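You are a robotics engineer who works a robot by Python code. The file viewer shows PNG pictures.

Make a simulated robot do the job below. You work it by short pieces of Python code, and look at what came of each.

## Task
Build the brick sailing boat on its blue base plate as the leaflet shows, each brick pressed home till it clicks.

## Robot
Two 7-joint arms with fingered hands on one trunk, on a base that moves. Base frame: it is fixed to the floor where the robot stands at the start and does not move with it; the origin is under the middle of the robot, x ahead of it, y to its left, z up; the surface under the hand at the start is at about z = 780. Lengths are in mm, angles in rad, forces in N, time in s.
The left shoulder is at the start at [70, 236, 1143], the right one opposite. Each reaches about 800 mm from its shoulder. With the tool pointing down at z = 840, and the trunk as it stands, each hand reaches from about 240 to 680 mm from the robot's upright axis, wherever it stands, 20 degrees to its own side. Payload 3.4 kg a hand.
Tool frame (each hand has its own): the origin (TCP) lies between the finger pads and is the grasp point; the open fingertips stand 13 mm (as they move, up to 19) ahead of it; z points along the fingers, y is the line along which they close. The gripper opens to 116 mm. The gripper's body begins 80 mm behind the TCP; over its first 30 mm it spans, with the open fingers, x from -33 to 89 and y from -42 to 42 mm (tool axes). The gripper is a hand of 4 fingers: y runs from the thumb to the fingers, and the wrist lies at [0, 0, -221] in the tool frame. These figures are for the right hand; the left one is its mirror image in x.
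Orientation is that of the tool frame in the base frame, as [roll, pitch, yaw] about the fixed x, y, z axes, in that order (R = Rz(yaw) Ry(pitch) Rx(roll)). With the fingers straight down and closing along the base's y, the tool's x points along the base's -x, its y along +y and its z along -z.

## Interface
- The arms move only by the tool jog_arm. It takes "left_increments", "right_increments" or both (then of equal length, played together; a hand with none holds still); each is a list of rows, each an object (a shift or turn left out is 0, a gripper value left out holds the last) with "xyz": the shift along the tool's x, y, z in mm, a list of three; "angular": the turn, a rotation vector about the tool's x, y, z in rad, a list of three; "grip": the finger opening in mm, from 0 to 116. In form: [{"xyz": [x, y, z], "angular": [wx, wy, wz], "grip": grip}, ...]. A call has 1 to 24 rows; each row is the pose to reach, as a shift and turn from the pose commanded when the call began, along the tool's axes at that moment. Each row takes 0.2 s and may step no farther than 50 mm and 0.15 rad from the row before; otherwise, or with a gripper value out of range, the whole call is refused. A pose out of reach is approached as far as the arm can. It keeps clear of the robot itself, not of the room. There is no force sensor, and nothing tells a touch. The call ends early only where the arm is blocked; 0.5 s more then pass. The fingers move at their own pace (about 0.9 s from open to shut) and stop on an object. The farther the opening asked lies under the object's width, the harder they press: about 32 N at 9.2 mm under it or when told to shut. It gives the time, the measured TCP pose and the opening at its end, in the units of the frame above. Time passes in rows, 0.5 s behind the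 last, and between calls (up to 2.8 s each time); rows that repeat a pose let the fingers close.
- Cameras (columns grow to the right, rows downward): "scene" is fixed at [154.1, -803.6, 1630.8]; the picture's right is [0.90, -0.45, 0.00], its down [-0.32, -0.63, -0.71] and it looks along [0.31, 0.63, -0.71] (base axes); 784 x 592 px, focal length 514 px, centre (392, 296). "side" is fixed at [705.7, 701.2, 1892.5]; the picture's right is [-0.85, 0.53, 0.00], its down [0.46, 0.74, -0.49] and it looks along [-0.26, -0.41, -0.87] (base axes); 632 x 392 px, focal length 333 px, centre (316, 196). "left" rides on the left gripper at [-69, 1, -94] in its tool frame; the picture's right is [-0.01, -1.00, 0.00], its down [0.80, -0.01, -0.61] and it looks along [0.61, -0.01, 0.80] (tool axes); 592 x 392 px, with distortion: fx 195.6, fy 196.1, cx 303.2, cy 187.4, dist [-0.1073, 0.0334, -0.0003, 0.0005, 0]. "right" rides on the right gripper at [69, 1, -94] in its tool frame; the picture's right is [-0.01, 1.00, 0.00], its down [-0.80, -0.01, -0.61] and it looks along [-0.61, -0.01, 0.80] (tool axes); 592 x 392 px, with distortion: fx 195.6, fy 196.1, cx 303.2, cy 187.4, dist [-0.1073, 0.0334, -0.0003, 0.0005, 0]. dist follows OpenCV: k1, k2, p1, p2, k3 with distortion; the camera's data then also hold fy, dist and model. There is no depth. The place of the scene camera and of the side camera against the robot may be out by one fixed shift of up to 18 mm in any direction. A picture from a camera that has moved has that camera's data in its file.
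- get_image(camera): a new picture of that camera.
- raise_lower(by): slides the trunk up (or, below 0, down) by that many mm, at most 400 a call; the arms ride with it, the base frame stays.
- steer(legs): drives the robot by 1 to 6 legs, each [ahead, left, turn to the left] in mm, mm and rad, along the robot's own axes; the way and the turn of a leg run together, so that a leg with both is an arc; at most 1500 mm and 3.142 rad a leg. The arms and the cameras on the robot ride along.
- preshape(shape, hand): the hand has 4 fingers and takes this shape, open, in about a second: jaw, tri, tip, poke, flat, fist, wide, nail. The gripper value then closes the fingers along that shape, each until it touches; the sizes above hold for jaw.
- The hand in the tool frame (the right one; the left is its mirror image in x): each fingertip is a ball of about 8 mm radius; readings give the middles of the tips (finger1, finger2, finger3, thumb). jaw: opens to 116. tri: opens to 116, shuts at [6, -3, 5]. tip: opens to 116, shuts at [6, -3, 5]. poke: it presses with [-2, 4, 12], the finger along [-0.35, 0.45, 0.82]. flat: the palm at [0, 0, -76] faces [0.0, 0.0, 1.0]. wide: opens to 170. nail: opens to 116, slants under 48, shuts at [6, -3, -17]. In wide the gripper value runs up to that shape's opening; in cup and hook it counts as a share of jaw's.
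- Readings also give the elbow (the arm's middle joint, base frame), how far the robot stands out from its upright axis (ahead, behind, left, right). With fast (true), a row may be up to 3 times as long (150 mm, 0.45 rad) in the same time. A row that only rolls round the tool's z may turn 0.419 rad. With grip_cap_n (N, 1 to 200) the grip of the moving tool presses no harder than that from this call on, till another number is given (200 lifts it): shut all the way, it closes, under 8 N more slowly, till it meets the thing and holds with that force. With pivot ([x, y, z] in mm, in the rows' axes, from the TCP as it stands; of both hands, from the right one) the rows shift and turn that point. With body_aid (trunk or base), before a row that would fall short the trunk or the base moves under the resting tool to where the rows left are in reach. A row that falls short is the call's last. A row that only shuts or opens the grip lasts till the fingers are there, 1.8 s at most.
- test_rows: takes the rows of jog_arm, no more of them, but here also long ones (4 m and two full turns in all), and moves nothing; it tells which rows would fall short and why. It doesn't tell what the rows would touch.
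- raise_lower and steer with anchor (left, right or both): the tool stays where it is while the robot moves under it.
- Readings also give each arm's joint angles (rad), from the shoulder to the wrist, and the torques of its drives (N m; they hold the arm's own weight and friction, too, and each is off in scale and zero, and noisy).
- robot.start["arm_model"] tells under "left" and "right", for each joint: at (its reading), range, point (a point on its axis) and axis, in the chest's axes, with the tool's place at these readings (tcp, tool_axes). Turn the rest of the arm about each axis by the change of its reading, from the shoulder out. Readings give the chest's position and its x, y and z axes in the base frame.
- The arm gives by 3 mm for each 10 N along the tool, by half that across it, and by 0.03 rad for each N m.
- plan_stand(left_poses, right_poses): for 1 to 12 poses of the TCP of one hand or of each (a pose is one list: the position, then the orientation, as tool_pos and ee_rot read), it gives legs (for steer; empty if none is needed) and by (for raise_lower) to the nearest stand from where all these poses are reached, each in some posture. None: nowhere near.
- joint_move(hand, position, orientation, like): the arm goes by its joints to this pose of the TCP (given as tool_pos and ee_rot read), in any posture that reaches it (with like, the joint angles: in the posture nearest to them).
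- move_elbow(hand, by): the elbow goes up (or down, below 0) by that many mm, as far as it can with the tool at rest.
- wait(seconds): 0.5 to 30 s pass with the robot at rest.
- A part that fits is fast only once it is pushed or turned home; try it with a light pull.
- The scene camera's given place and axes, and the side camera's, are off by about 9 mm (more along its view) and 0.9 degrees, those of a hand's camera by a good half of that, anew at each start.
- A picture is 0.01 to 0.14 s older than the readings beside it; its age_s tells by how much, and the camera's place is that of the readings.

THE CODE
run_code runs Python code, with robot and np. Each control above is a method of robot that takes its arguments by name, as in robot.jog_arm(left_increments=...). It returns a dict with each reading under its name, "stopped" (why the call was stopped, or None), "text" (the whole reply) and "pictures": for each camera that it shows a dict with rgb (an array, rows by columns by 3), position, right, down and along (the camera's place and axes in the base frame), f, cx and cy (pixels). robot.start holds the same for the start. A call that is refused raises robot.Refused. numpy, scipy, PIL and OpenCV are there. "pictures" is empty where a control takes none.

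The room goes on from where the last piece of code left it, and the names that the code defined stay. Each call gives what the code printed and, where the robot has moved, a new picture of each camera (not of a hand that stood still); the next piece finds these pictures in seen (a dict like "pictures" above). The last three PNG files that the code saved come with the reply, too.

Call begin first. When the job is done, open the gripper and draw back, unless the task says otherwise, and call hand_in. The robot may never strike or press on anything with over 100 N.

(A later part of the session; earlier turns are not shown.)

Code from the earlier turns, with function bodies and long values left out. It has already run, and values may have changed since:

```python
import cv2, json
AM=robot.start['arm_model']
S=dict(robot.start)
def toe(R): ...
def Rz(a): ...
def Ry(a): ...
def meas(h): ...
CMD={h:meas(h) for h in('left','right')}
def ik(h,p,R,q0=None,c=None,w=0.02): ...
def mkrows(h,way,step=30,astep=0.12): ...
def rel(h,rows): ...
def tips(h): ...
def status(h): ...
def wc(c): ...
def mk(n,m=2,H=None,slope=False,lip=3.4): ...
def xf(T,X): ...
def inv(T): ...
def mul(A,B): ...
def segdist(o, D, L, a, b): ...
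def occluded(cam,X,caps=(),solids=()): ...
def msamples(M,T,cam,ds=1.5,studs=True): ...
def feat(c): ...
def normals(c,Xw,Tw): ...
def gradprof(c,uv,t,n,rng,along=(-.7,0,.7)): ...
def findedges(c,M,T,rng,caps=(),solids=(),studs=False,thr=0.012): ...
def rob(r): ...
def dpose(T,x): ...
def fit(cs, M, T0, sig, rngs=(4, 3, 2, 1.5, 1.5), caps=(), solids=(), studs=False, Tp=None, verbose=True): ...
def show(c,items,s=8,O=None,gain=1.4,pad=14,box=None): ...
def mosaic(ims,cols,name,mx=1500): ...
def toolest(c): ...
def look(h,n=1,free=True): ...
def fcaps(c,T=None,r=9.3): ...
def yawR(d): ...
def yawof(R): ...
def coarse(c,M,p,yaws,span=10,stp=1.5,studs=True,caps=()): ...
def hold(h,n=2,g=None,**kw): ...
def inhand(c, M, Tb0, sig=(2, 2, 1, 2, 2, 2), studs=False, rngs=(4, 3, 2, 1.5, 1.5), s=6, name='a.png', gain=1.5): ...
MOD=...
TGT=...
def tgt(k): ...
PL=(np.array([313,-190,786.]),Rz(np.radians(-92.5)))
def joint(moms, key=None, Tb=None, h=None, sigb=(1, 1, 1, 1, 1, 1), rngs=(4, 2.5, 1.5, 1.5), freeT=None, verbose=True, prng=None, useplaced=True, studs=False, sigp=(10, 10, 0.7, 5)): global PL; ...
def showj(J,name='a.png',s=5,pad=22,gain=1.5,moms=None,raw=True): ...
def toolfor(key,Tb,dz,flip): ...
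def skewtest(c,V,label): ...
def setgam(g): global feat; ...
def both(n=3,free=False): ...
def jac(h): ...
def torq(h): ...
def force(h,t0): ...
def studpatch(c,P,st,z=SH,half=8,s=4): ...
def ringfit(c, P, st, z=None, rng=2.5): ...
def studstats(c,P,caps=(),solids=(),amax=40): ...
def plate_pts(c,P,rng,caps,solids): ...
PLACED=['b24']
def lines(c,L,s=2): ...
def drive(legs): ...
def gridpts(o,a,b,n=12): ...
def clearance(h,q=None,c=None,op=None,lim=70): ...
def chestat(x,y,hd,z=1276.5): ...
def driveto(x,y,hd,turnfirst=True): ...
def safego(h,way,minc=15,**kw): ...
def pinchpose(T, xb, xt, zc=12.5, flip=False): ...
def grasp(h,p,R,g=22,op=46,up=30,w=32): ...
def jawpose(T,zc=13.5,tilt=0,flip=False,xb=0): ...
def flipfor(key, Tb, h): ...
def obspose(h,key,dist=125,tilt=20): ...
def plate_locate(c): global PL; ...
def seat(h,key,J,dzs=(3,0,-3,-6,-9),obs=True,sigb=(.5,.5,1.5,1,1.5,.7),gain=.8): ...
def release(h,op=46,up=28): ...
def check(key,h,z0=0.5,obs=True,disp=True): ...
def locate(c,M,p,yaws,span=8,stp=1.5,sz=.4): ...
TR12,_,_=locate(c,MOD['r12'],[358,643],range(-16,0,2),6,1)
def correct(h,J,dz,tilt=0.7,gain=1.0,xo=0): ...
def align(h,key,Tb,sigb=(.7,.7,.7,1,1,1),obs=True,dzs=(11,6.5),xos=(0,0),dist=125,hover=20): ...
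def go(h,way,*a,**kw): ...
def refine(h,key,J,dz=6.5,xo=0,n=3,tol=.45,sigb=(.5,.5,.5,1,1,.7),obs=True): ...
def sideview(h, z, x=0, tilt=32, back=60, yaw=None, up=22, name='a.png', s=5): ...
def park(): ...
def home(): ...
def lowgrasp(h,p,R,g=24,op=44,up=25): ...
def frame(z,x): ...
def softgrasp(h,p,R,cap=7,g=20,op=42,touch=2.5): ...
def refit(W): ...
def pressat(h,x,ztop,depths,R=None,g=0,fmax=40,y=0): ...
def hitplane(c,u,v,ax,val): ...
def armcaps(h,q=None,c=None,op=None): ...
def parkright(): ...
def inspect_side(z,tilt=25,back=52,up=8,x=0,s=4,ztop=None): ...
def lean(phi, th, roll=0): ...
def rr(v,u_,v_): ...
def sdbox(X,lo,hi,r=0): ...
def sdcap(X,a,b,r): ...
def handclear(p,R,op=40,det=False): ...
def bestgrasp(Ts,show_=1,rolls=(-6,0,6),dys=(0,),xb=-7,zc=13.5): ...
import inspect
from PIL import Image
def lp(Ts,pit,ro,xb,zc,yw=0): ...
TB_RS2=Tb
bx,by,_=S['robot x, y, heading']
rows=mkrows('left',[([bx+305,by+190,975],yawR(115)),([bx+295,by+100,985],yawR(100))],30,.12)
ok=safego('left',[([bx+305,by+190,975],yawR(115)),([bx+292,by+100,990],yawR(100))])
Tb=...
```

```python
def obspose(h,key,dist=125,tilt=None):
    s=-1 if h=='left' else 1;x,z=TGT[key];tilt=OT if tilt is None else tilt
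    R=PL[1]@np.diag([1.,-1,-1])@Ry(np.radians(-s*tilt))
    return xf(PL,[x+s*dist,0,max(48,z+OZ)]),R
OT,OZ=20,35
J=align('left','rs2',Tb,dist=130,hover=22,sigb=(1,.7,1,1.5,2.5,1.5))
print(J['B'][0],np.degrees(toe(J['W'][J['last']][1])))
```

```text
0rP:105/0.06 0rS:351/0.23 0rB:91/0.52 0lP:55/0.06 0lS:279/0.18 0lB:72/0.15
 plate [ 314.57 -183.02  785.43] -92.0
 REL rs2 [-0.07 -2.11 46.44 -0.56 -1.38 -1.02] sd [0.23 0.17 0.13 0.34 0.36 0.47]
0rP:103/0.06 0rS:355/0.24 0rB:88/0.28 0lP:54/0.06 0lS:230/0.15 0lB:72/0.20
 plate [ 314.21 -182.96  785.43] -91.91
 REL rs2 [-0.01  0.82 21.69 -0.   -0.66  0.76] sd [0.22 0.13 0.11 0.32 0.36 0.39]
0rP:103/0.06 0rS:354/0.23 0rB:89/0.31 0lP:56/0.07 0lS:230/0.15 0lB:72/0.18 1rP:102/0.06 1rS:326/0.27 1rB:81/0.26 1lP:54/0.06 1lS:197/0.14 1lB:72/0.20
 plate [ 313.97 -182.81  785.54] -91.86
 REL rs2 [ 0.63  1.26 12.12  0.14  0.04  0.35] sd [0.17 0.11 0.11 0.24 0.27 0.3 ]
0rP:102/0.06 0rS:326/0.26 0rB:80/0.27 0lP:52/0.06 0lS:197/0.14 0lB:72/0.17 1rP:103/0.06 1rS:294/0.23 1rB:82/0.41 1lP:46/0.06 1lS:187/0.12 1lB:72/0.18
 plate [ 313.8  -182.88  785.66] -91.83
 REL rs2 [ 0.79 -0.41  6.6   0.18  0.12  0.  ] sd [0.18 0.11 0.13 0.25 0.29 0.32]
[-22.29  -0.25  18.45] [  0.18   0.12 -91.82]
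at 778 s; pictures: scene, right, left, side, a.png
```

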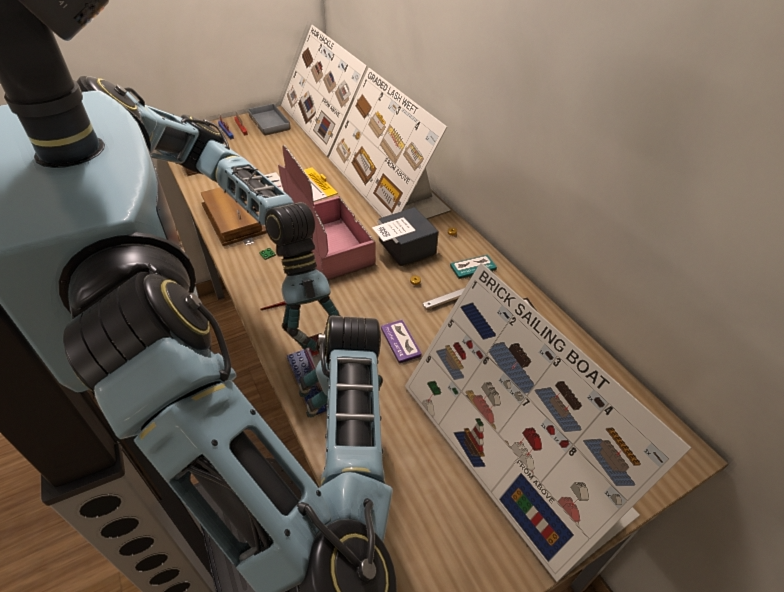

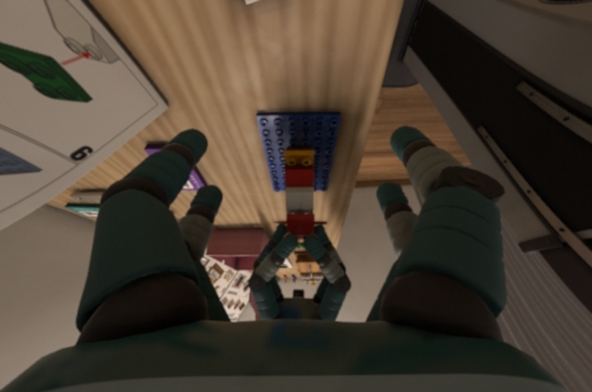

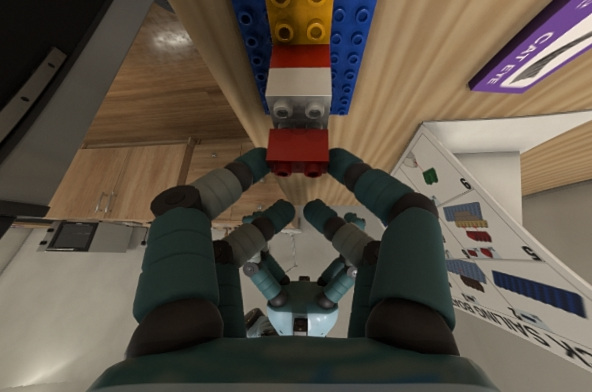

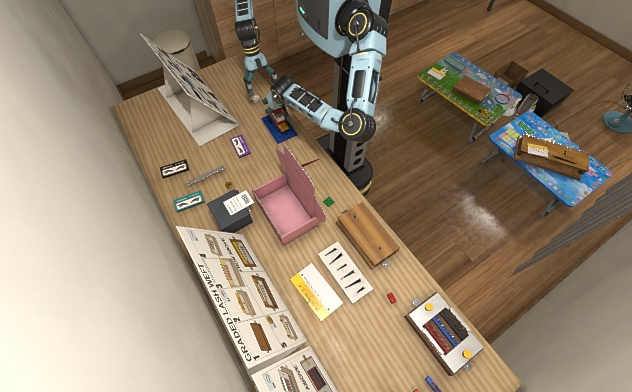

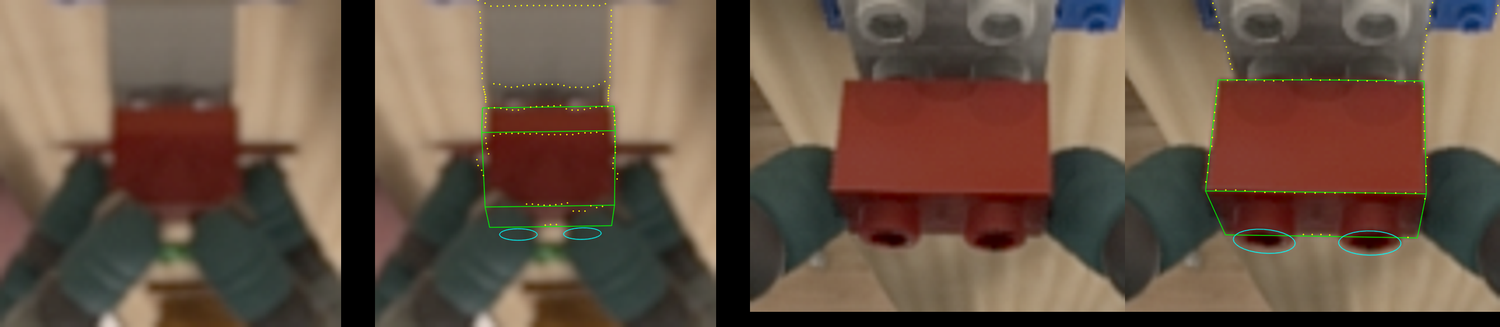

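```python
J=refine('left','rs2',J,dz=6,xo=0)
J=seat('left','rs2',J,dzs=(3,0,-3,-5,-7),gain=.6,sigb=(.8,.5,1.5,1,3,.7))
```

```text
0rP:103/0.07 0rS:289/0.26 0rB:77/0.31 0lP:53/0.07 0lS:187/0.09 0lB:69/0.15
 plate [ 314.03 -182.98  785.67] -91.85
 REL rs2 [-0.52 -0.06  5.36  0.49 -0.1  -0.01] sd [0.22 0.14 0.14 0.36 0.38 0.42]
0rP:103/0.06 0rS:294/0.22 0rB:83/0.31 0lP:55/0.06 0lS:189/0.10 0lB:69/0.16
 plate [ 314.15 -183.1   785.78] -91.9
 REL rs2 [ 0.52  0.33  5.43 -0.29  0.32 -0.21] sd [0.21 0.13 0.12 0.36 0.37 0.41]
0rP:103/0.05 0rS:296/0.26 0rB:73/0.40 0lP:54/0.05 0lS:188/0.12 0lB:69/0.15
 plate [ 313.84 -183.23  785.68] -91.8
 REL rs2 [-1.1  -0.34  6.18 -0.05  0.46 -0.07] sd [0.21 0.14 0.14 0.37 0.36 0.44]
dz  3.0 dev [-0.83  0.08  0.71] F [-0.27  1.38  3.35] REL [ 0.54  0.08  3.54 -0.17 -1.56  0.28] B [-21.61  -0.39  18.79]
dz  0.0 dev [0.88 0.58 2.49] F [-0.35  2.33  8.23] REL [ 0.41  0.11  3.14 -0.16 -2.66  0.23] B [-20.99  -0.19  18.  ]
dz -3.0 dev [0.43 0.58 2.75] F [-0.26  2.2   8.67] REL [ 0.39 -0.05 -0.56 -0.69 -0.92  0.22] B [-21.31  -0.12  19.37]
dz -5.0 dev [0.89 0.6  3.04] F [1.59 1.62 8.06] REL [ 1.   -0.09 -4.1   0.14  6.14  0.1 ] B [-22.36   0.04  21.65]
dz -7.0 dev [ 0.23 -0.16  3.82] F [0.41 0.42 8.79] REL [ 0.06 -0.12 -4.24 -0.62  8.15  0.  ] B [-22.32  -0.01  19.47]
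at 788 s; pictures: scene, left, side, a.png
```

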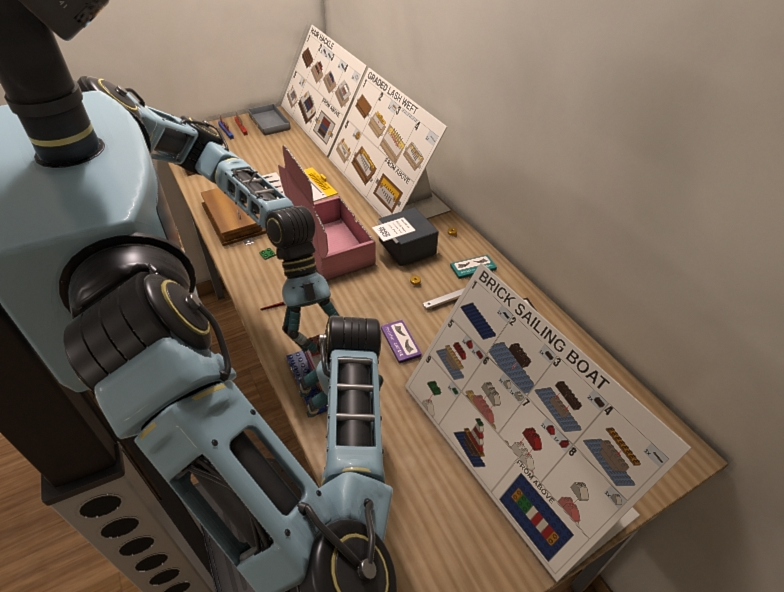

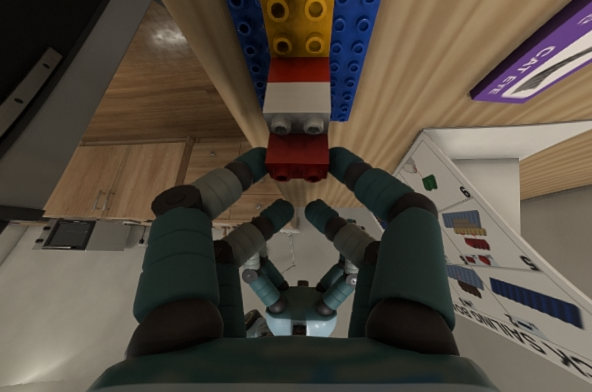

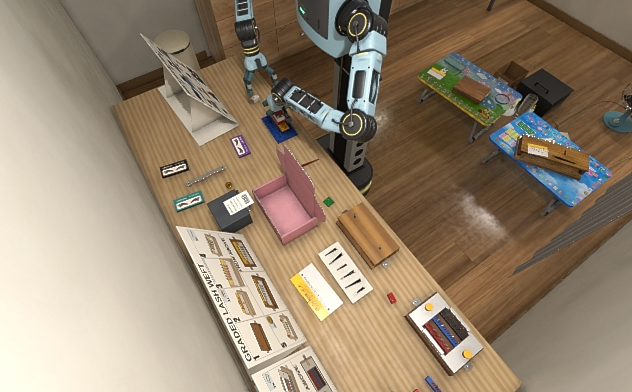

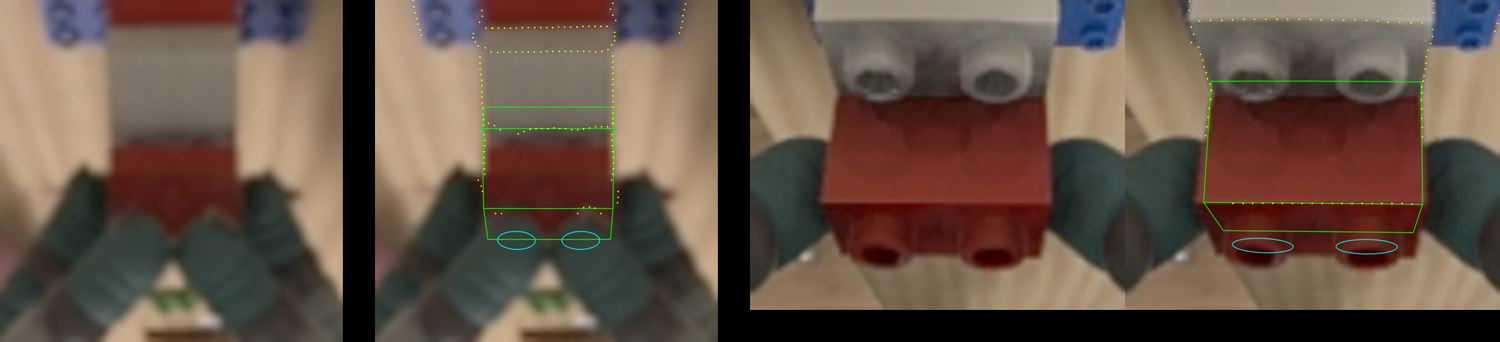

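```python
def multi(key,h,m,cands):
    best=None;P0=PL
    for z0,pit in cands:
        globals()['PL']=P0;T=tgt(key)
        Jx=joint([m],key,None,h,freeT=(T[0]+[0,0,z0],Ry(np.radians(pit))),sigb=(1,1,3,1.5,5,1),sigp=(3,3,.5,2))
    return Jx
m=both(3)
J2=multi('rs2','left',m,[(0,0),(2,-5),(5,-5),(4,0)])
showj(J2)
Image.fromarray(cv2.resize(m['left']['rgb'][70:200,235:365],None,fx=8,fy=8,interpolation=cv2.INTER_CUBIC)[::-1,::-1]).save('b.png')
print(meas('left')[0],CMD['left'][0])
```

```text
0rP:103/0.06 0rS:275/0.24 0rB:59/0.40 0lP:59/0.05 0lS:187/0.15 0lB:79/0.16
 plate [ 313.26 -183.15  785.82] -91.26
 REL rs2 [ 0.48  0.12  1.92  0.13 -6.8   0.06] sd [0.24 0.14 0.14 0.37 0.41 0.42]
0rP:103/0.06 0rS:275/0.24 0rB:61/0.41 0lP:59/0.05 0lS:187/0.15 0lB:79/0.16
 plate [ 313.26 -183.15  785.82] -91.26
 REL rs2 [ 0.5   0.11  1.94  0.13 -6.86  0.06] sd [0.24 0.14 0.14 0.37 0.41 0.42]
0rP:103/0.06 0rS:275/0.24 0rB:61/0.40 0lP:59/0.06 0lS:187/0.15 0lB:79/0.16
 plate [ 313.26 -183.15  785.82] -91.26
 REL rs2 [ 0.49  0.12  1.95  0.13 -6.88  0.06] sd [0.24 0.14 0.14 0.37 0.41 0.42]
0rP:103/0.06 0rS:275/0.24 0rB:61/0.41 0lP:59/0.05 0lS:187/0.15 0lB:79/0.16
 plate [ 313.26 -183.15  785.82] -91.26
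 REL rs2 [ 0.48  0.12  1.94  0.14 -6.82  0.06] sd [0.24 0.14 0.14 0.37 0.41 0.42]
[ 314.2 -190.5  896.3] [ 314.23 -191.13  896.25]
at 788 s; pictures: a.png, b.png
```

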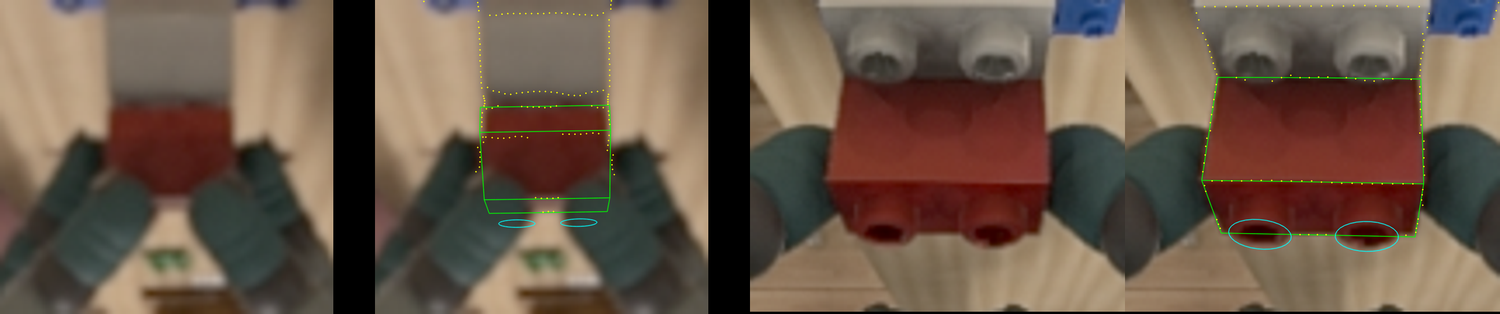

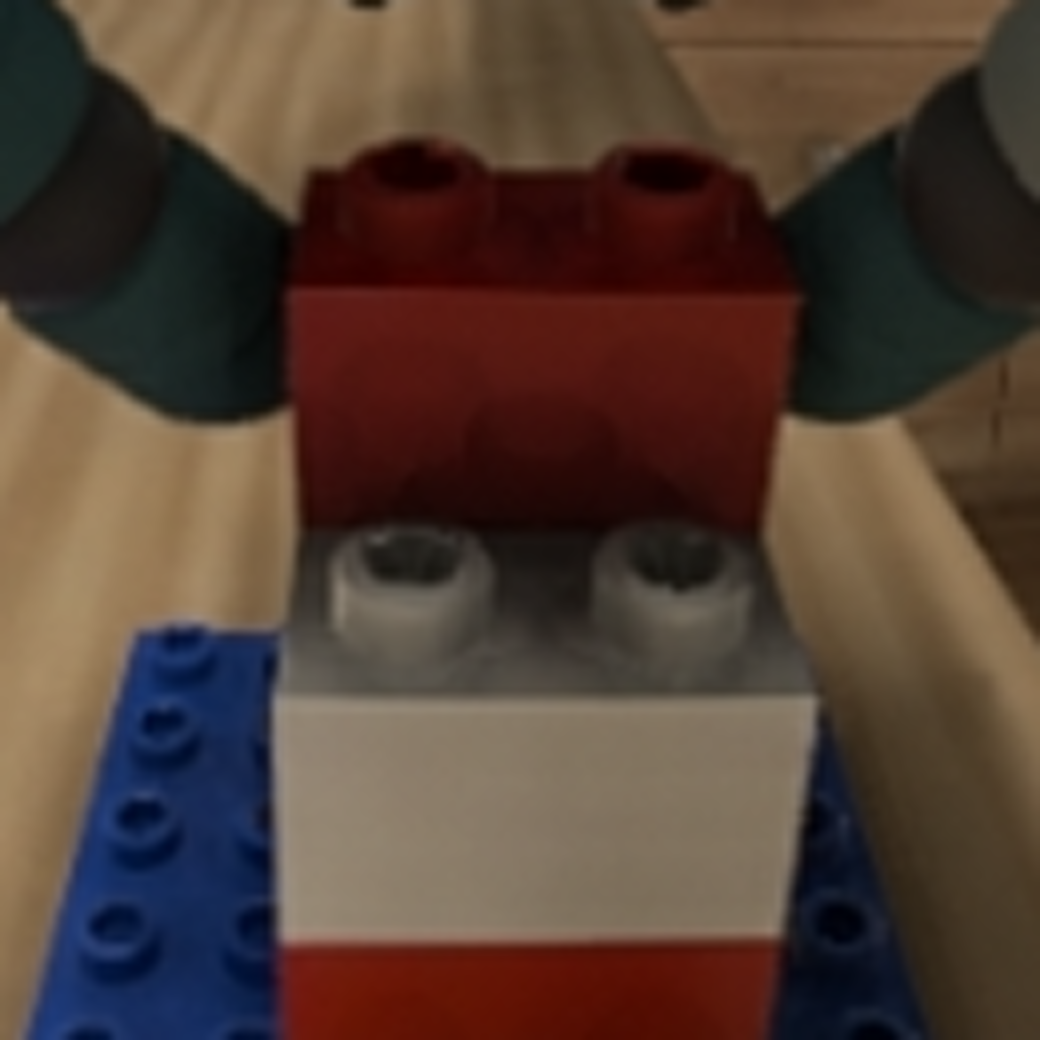

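```python
release('left',46,30)
Rv=PL[1]@np.diag([1.,-1,-1])
go('left',[(xf(PL,[12,0,83.2+19.2+4.5+13.4+35]),Rv)],step=12,quiet=True)
m=both(3,free=True) if 'free' in inspect.signature(both).parameters else both(3)
J2=multi('rs2','left',m,[(2,-6)])
pressat('left',15,83.2+19.2+4.5+1,[-1,2,5,8],g=2)
go('left',[(CMD['left'][0]+[0,0,14],None,46)],quiet=True)
m=both(3,free=True);J2=multi('rs2','left',m,[(2,-6),(0,0)]);showj(J2)
```

```text
0rP:97/0.07 0rS:302/0.27 0rB:105/0.34 0lP:142/0.08 0lS:320/0.13 0lB:144/0.10
 plate [ 312.9  -183.12  786.06] -91.21
 REL rs2 [-0.14  0.1   2.3  -0.22 -6.6   0.31] sd [0.13 0.13 0.16 0.47 0.34 0.29]
d  -1.0 tool z 1.1 lat [0.3  0.26] F [-0.66  0.65  1.3 ]
d   2.0 tool z 0.2 lat [0.06 0.45] F [-1.95 -0.23  7.36]
d   5.0 tool z 0.1 lat [-0.73 -0.04] F [-0.93  2.25 14.06]
d   8.0 tool z -2.0 lat [-0.9 -2.4] F [-2.03 -0.99 16.89]
0rP:103/0.05 0rS:288/0.28 0rB:111/0.30 0lP:129/0.08 0lS:319/0.16 0lB:139/0.08
 plate [ 313.5  -182.67  786.16] -91.18
 REL rs2 [-0.02  0.01  0.47  0.31 -0.47  0.06] sd [0.12 0.12 0.15 0.43 0.33 0.27]
0rP:103/0.05 0rS:288/0.28 0rB:111/0.30 0lP:129/0.08 0lS:319/0.16 0lB:139/0.08
 plate [ 313.5  -182.67  786.17] -91.18
 REL rs2 [-0.03  0.01  0.47  0.32 -0.44  0.05] sd [0.12 0.12 0.15 0.43 0.33 0.27]
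at 804 s; pictures: scene, left, side, a.png
```

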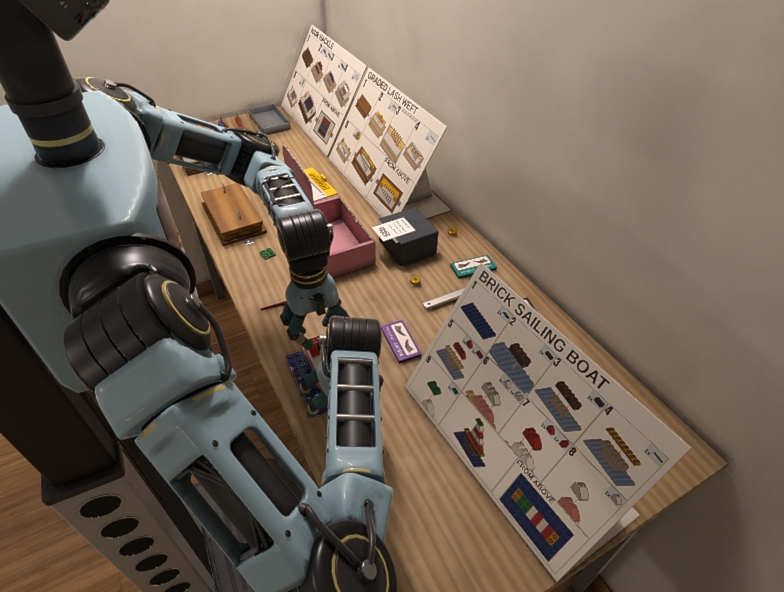

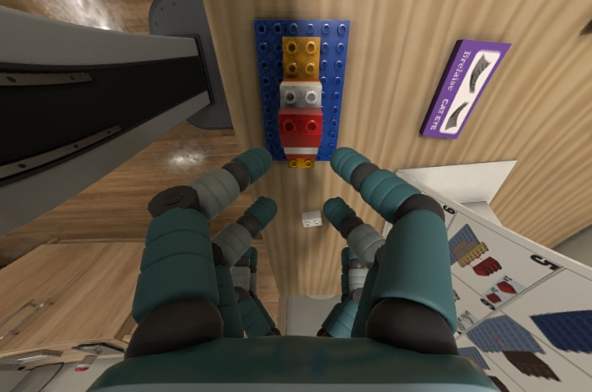

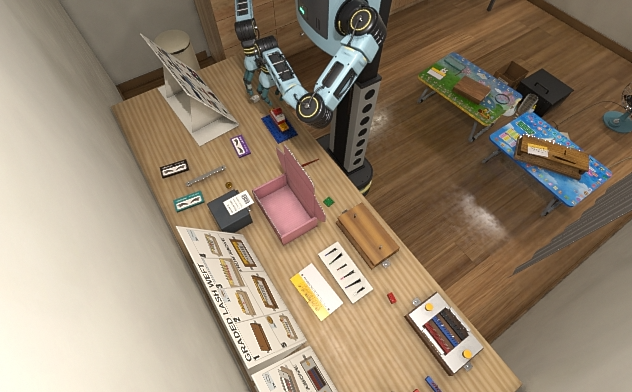

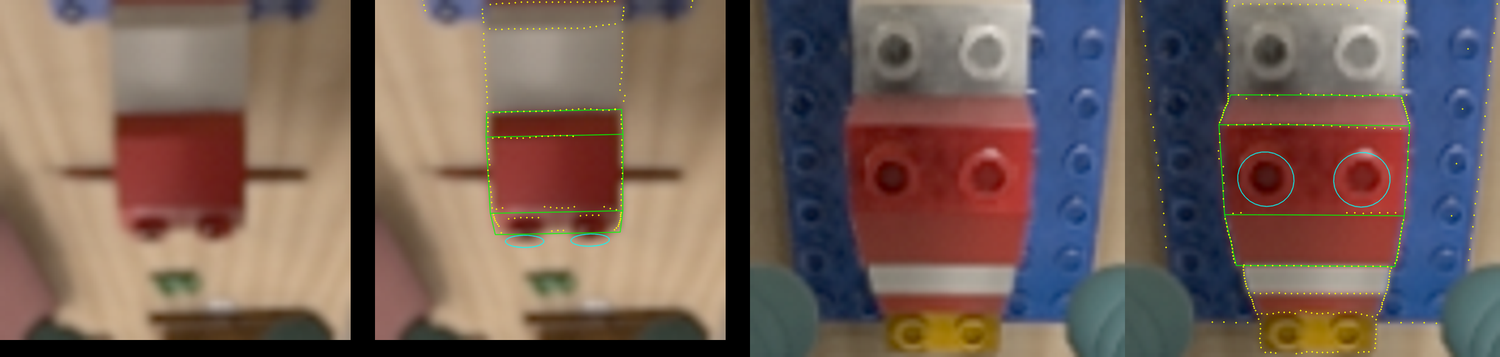

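```python
pressat('left',13,83.2+19.2+4.5,[2,6,9],g=2)
go('left',[(CMD['left'][0]+[0,0,14],None,46)],quiet=True)
m=both(3,free=True);J2=multi('rs2','left',m,[(0,0)])
PLACED.append('rs2');print(PLACED)
park()
print(MOD['r12']['V'].min(0),MOD['r12']['V'].max(0),MOD['r12']['studs'])
```

```text
d   2.0 tool z 0.5 lat [-0.56  0.27] F [0.49 1.03 5.02]
d   6.0 tool z -0.1 lat [-0.82  0.58] F [-0.4   3.84 17.34]
d   9.0 tool z -1.2 lat [-1.82  0.07] F [-1.82  3.56 25.66]
0rP:102/0.06 0rS:286/0.27 0rB:112/0.31 0lP:128/0.08 0lS:320/0.11 0lB:146/0.07
 plate [ 312.75 -183.23  786.17] -91.03
 REL rs2 [-0.25  0.05  0.52  0.37  0.15  0.25] sd [0.12 0.12 0.15 0.41 0.3  0.25]
['b24', 'b23b', 'b23a', 'or', 'r23', 'rs1', 'w22', 'ws1', 'rs2']
FELL SHORT right [ 9.1 90.7 -9. ] avel left (down, up): [-788.0, 152.0]
robot x, y, heading: [12.8, -191.3, -0.015]
stands out: [366.0, 263.0, 363.0, 566.0]
chest position: [20.9, -196.2, 1281.5]
chest axes: [[0.9999, -0.0128, -0.0019], [0.0128, 0.9999, 0.001], [0.0019, -0.001, 1.0]]
parked {} {} [271.8, 220.9, 1183.8] [138.0, -695.1, 1220.0] [355.0, 263.0, 485.0, 566.0] [1.045, 0.829, -1.346, 2.461, 1.215, -1.724, -1.573]
[ -7.85 -15.85   0.  ] [ 7.85 15.85 19.2 ] [[ 0.  -8.  19.2]
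 [ 0.   8.  19.2]]
at 818 s; pictures: scene, right, left, side
```

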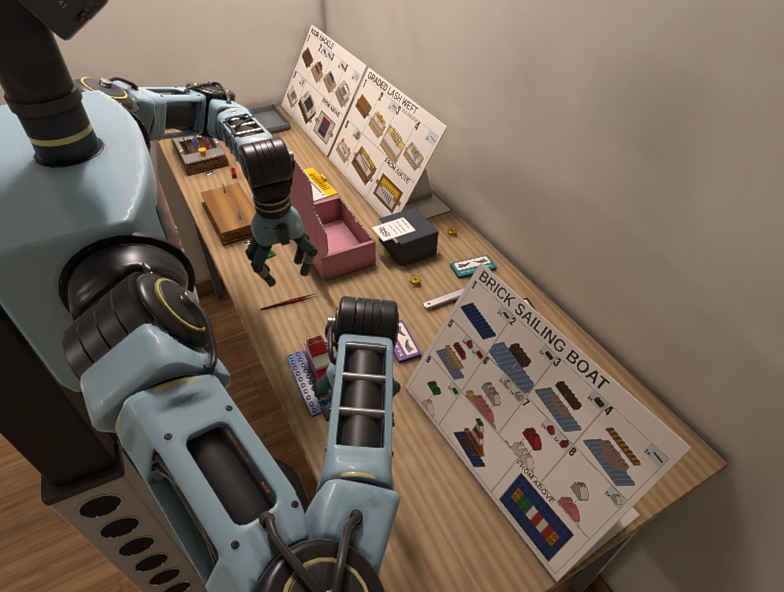

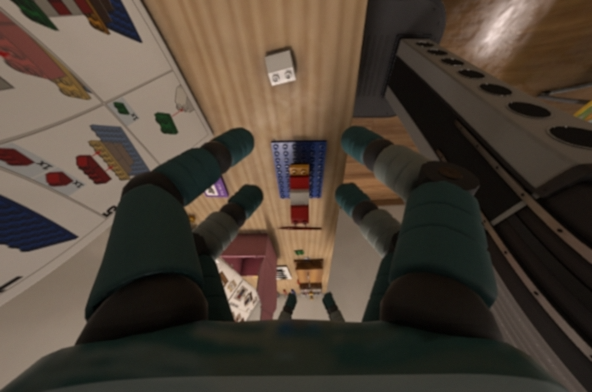

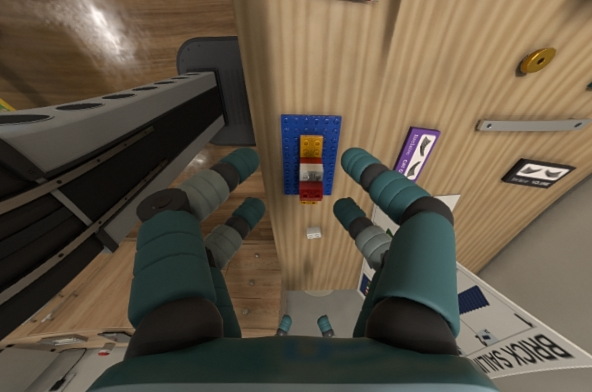

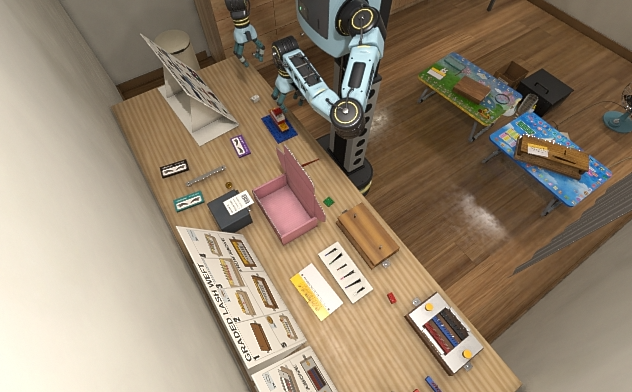

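```python
status('right')
driveto(14,290,0)
bx,by,_=S['robot x, y, heading']
pg,Rg=lp(TR12,20,0,0,12.5)
ok=safego('left',[([bx+305,by+190,970],yawR(115)),([bx+335,by+300,940],yawR(150)),(pg+[0,0,70],Rg,46)])
if ok:
    c=look('left',3);T,O,q=locate(c,MOD['r12'],TR12[0],[-9],8,1.5);print(T[0],yawof(T[1]),q)
    mosaic(show(c,[(MOD['r12'],T)],6,O,1.4),2,'a.png')
```

```text
right t 818.3 pos [ 306.3 -387.8  981.7] err [-0.6  2.8  0.7] rerr [0. 0. 0.] open 46.3 q [ 0.53  1.35 -0.89  2.52 -1.85  1.32  1.09] chest z 1281.4
base [17.9, 298.4, -0.0] chest [17.3, 297.1, 1280.8] [355.0, 263.0, 484.0, 566.0]
left t 827.6 pos [373.9 640.7 871.2] err [-0.21 -0.41 -1.31] rerr [-0.33 -0.17 -0.12] open 45.9 q [ 0.63  1.58 -1.4   2.2   0.75 -0.7  -0.73] chest z 1281.3
  clear {} elbow [108.3, 804.6, 1263.1]
 fit p [357.2  645.65 778.8 ] rpy [ 0.01  0.   -8.63] n 97 inl 94 med 0.18 sd [0.19 0.08 0.33 0.1  0.1  0.45]
[357.2  645.65 778.8 ] -8.634851942906188 0.9690721649484536
at 828 s; pictures: scene, right, left, side, a.png
```

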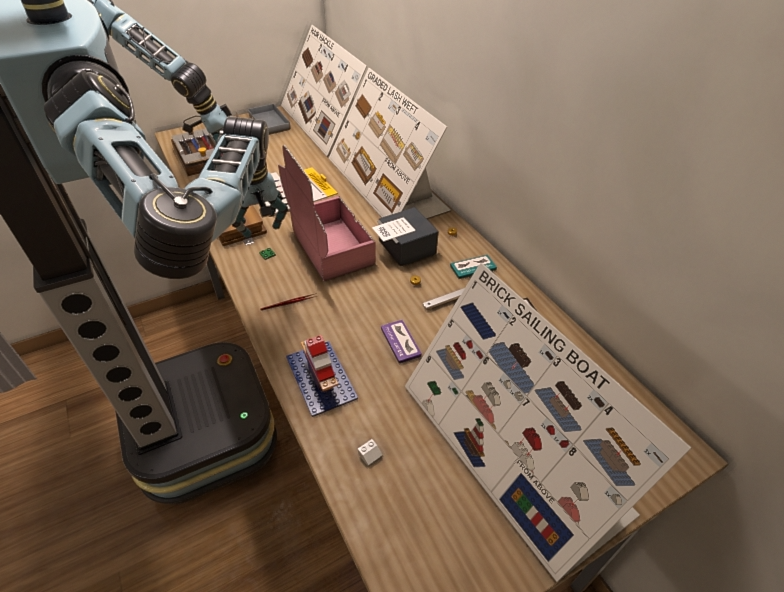

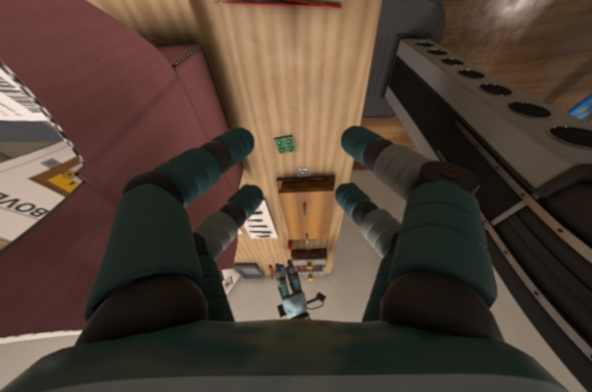

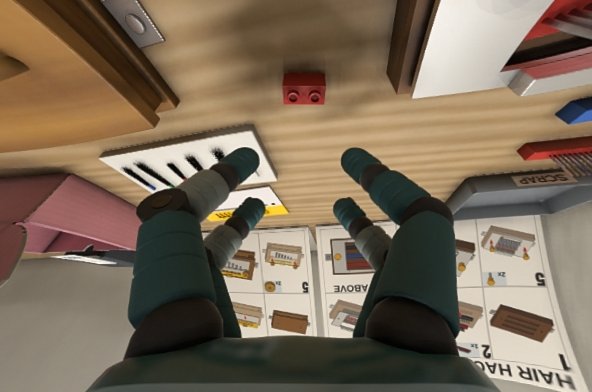

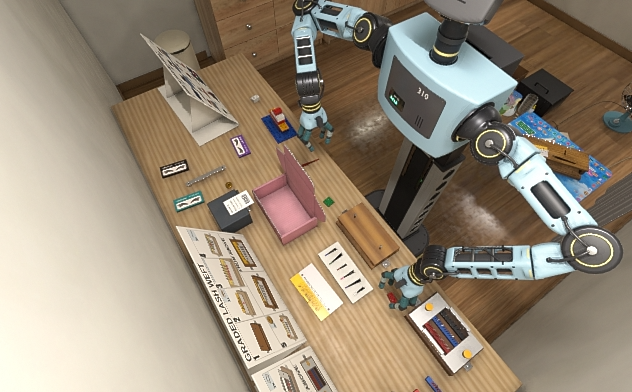

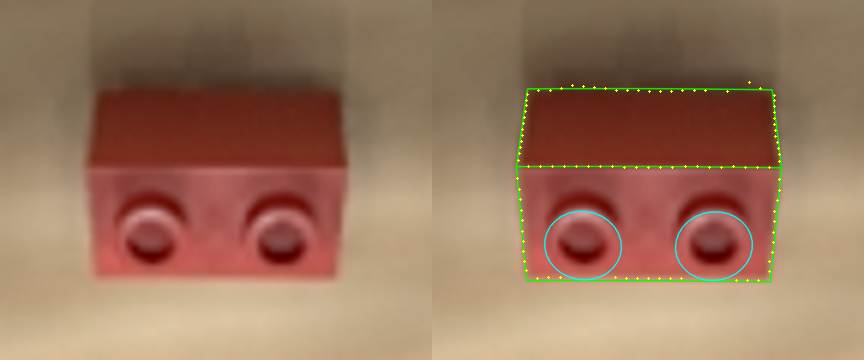

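```python
T=(np.r_[T[0][:2],779.2],Rz(np.radians(yawof(T[1]))))
pg,Rg=lp(T,20,0,-1,12.5)
go('left',[(pg+[0,0,22],Rg,46)],quiet=True,step=12);c=look('left',3)
T,O,q=locate(c,MOD['r12'],T[0],[yawof(T[1])],3,1);print(T[0],yawof(T[1]),q)
print('tips in brick frame',xf(inv(T),xf(c['T'],np.array(tips('left')))))
T=(np.r_[T[0][:2],779.2],Rz(np.radians(yawof(T[1]))));pg,Rg=lp(T,20,0,-1,12.5)
c=grasp('left',pg,Rg,g=20,up=45)
Tb=inhand(c,MOD['r12'],mul(inv((pg,Rg)),T),sig=(2,2,2,3,5,3));print(Tb[0],np.degrees(toe(mul(c['T'],Tb)[1])))
print('tips in brick frame',xf(inv(Tb),np.array(tips('left'))))
```

```text
fit p [357.39 644.74 778.56] rpy [ 0.01 -0.01 -8.72] n 90 inl 80 med 0.18 sd [0.22 0.08 0.24 0.1  0.1  0.65]
[357.39 644.74 778.56] -8.720571843052243 0.8888888888888888
tips in brick frame [[ -1.4  -32.96  33.81]
 [ 34.32 -32.08  47.63]
 [ 34.49  29.42  46.59]
 [ -1.44  29.84  33.33]]
left t 833.5 pos [371.3 644.6 804.4] err [-1.23  2.18  1.97] rerr [0.35 0.3  0.12] open 21.7 q [ 0.55  1.41 -1.45  2.    0.58 -0.63 -0.63] chest z 1281.3
[[-19.0, 22.8, 5.1], [18.9, 7.4, -0.1], [18.5, -6.3, 0.7], [-20.1, -18.8, 4.4]]
 fit p [ 21.64   1.37 -18.71] rpy [  0.13  20.2  179.65] n 62 inl 62 med 0.07 sd [0.18 0.24 0.41 1.69 0.45 0.87]
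[-21.64   1.37  18.71] [ 0.41  0.42 -8.95]
tips in brick frame [[ -2.1  -21.39  13.78]
 [ 31.23  -7.02  30.91]
 [ 32.19  11.29  31.43]
 [ -2.12  21.62  14.41]]
at 836 s; pictures: scene, left, side, a.png
```

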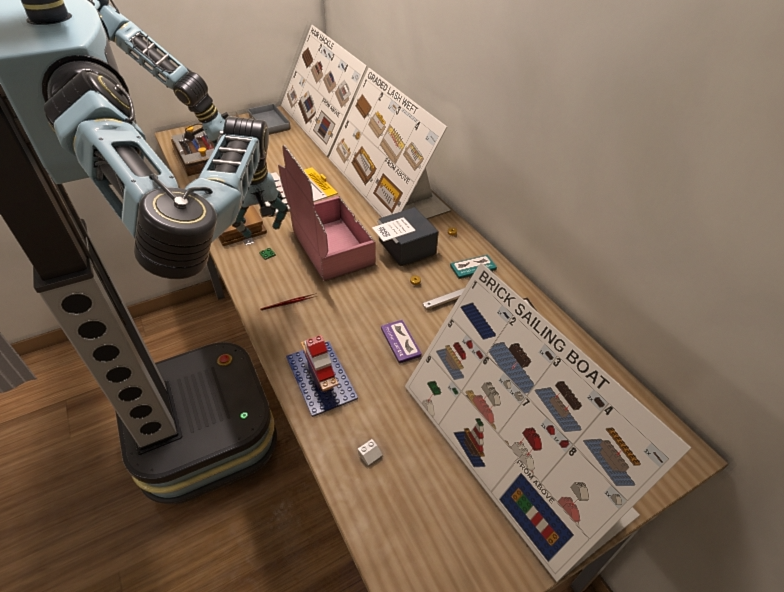

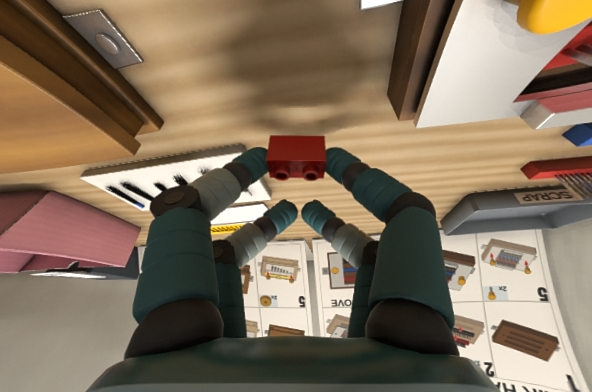

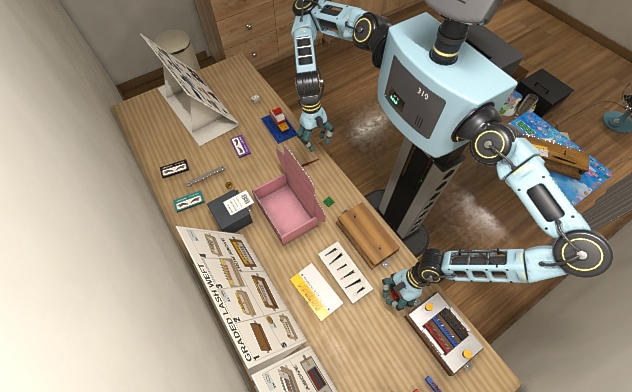

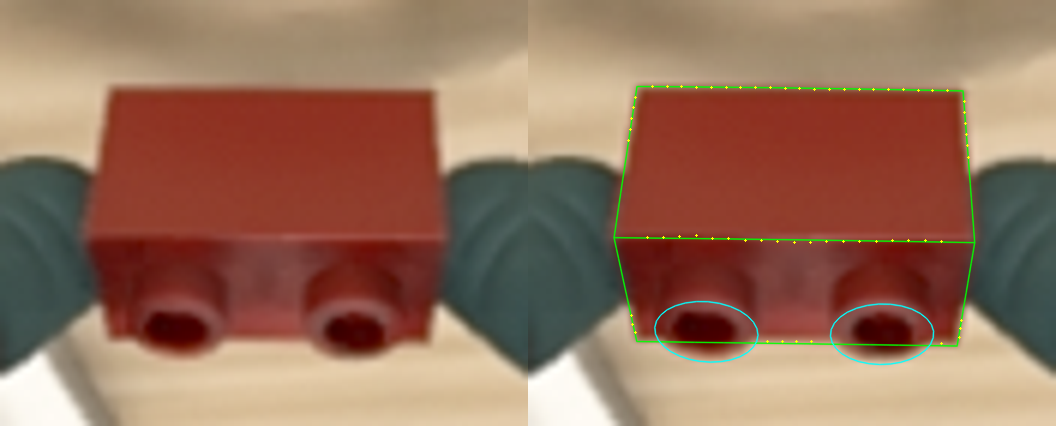

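```python
TB_R12=Tb
def home():
    bx,by,_=S['robot x, y, heading'];pl=CMD['left'][0]
    ok=safego('left',[(np.r_[pl[:2],905],CMD['left'][1]),([bx+335,by+300,950],yawR(140)),([bx+305,by+190,975],yawR(115)),([bx+292,by+100,990],yawR(100))])
    if ok: driveto(18,-190,0)
    return ok
if home():
    c=look('left',3);Tb=inhand(c,MOD['r12'],TB_R12,sig=(2,2,2,3,5,3));print(Tb[0])
    p,R=toolfor('r12',Tb,0,False);q,e,m=ik('left',p,R,w=.002);print(p,q,e,m,clearance('left',q))
    OT,OZ=15,55
    J=align('left','r12',Tb,dist=135,hover=30,dzs=(14,7),xos=(-1.5,-.9),sigb=(1,.7,1,1.5,2.5,1.5))
```

```text
left t 841.9 pos [308.  397.9 990.6] err [-1.9 -0.5  0.6] rerr [ 0.18 -0.   -0.16] open 21.8 q [ 0.99  0.75 -1.32  2.39  1.16 -1.76 -1.42] chest z 1282.5
  clear {} elbow [273.5, 698.2, 1167.6]
base [13.7, -197.6, -0.005] chest [17.4, -197.8, 1282.6] [355.0, 263.0, 468.0, 565.0]
 fit p [ 22.04   0.79 -18.65] rpy [   0.1    21.45 -179.87] n 61 inl 55 med 0.1 sd [0.22 0.25 0.45 1.78 0.51 0.98]
[-22.04   0.79  18.65]
[ 313.72 -172.94  894.78] [ 0.82  0.76 -1.49  2.17  0.95 -1.14 -1.76] 2.4046442503464064e-06 0.33921619562983496 {}
0rP:104/0.06 0rS:348/0.28 0rB:42/0.23 0lP:98/0.05 0lS:355/0.16 0lB:65/0.10
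 plate [ 312.91 -183.24  786.75] -91.0
 REL r12 [ 0.39 -0.04 57.62 -0.61 -1.97 -0.24] sd [0.2  0.14 0.15 0.5  0.37 0.59]
0rP:100/0.06 0rS:344/0.30 0rB:37/0.18 0lP:100/0.05 0lS:276/0.15 0lB:64/0.05
 plate [ 313.57 -183.02  786.45] -91.14
 REL r12 [-3.77 -0.82 30.81 -0.38  1.3   0.01] sd [0.18 0.14 0.15 0.55 0.36 0.61]
0rP:100/0.06 0rS:344/0.30 0rB:37/0.25 0lP:100/0.05 0lS:276/0.16 0lB:64/0.06 1rP:101/0.08 1rS:341/0.31 1rB:8/0.48 1lP:101/0.08 1lS:238/0.12 1lB:64/0.09
 plate [ 313.46 -182.78  786.21] -91.14
 REL r12 [-0.3   0.01 12.73  0.01  0.53 -0.23] sd [0.17 0.13 0.17 0.53 0.28 0.59]
0rP:101/0.08 0rS:339/0.30 0rB:9/0.12 0lP:101/0.06 0lS:238/0.12 0lB:62/0.06 1rP:101/0.08 1rS:329/0.25 1rB:7/0.14 1lP:74/0.07 1lS:236/0.11 1lB:62/0.09
 plate [ 313.32 -182.93  786.2 ] -91.14
 REL r12 [-1.04  0.36  5.82 -0.29 -0.11 -0.45] sd [0.17 0.16 0.16 0.76 0.28 0.85]
at 854 s; pictures: scene, right, left, side, a.png
```

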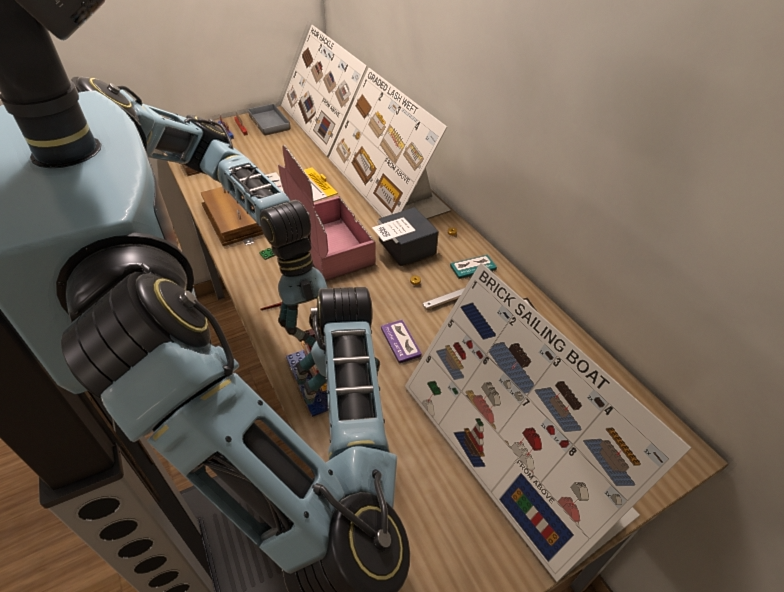

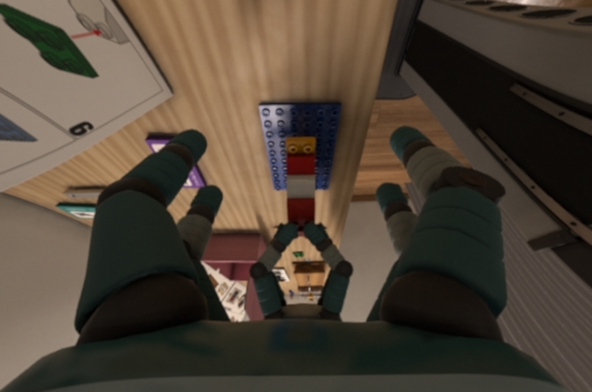

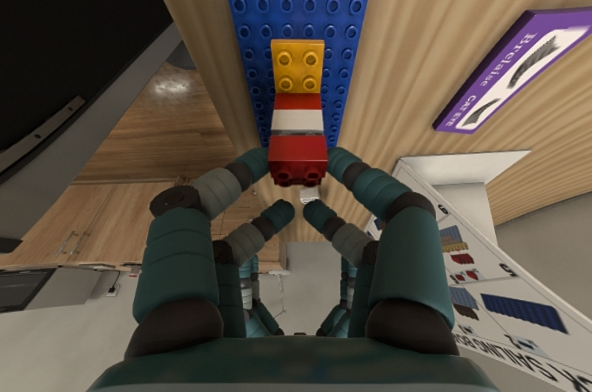

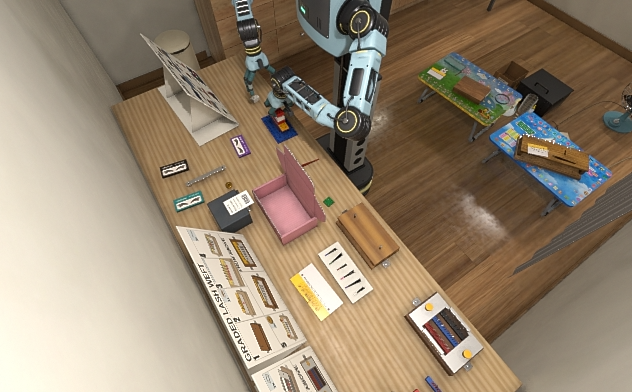

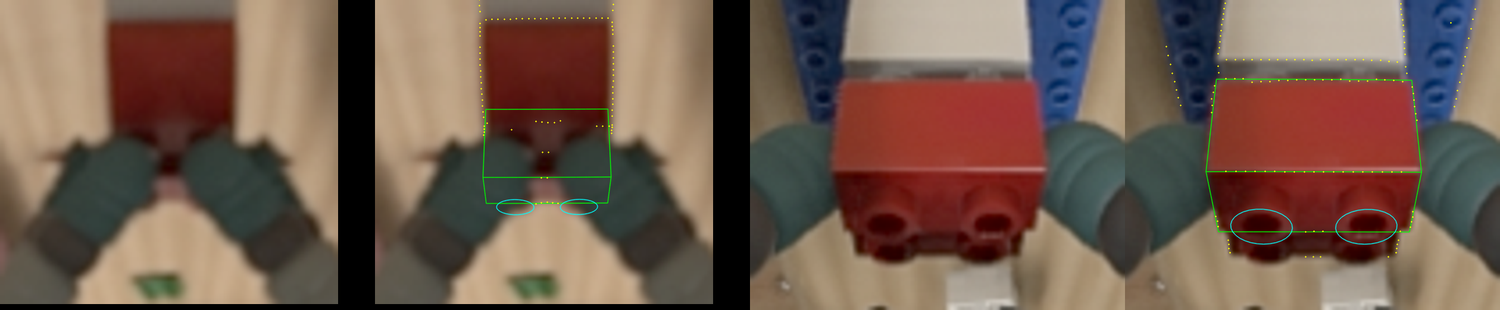

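```python
J=refine('left','r12',J,dz=6,xo=0,n=2,tol=.5,sigb=(.5,.5,.5,1,1.5,.7))
J=seat('left','r12',J,dzs=(3,1,-1,-3),gain=.6,sigb=(.7,.5,1.5,1,3,.7))
```

```text
0rP:101/0.08 0rS:314/0.28 0rB:7/0.08 0lP:96/0.07 0lS:238/0.13 0lB:62/0.11
 plate [ 313.54 -182.96  785.98] -91.15
 REL r12 [ 0.78 -0.73  6.34 -0.52 -0.12  0.11] sd [0.19 0.15 0.17 0.61 0.37 0.65]
0rP:103/0.07 0rS:311/0.29 0rB:6/0.11 0lP:84/0.08 0lS:240/0.10 0lB:62/0.12
 plate [ 313.27 -183.06  786.15] -91.09
 REL r12 [-0.31 -0.65  6.07  0.76 -0.57 -0.04] sd [0.2  0.15 0.18 0.64 0.4  0.65]
dz  3.0 dev [-0.08  0.7  -1.47] F [-1.75  1.52  0.54] REL [-0.76 -0.78  4.01  0.47 -1.04 -0.12] B [-21.74   1.61  18.29]
dz  1.0 dev [-0.94  1.11 -0.89] F [-0.69  0.02  3.08] REL [-1.24 -0.18  0.79  0.55  5.58 -0.14] B [-23.38   1.66  19.46]
dz -1.0 dev [-0.67  0.78  0.58] F [-2.09  2.05  5.99] REL [-1.42 -0.09  1.17  0.68  4.76  0.2 ] B [-23.27   1.76  18.43]
dz -3.0 dev [0.38 1.6  0.15] F [-0.84  0.14  6.23] REL [-0.46 -0.06  0.5   0.97  1.75  0.2 ] B [-22.38   1.7   17.95]
at 859 s; pictures: scene, left, side, a.png
```

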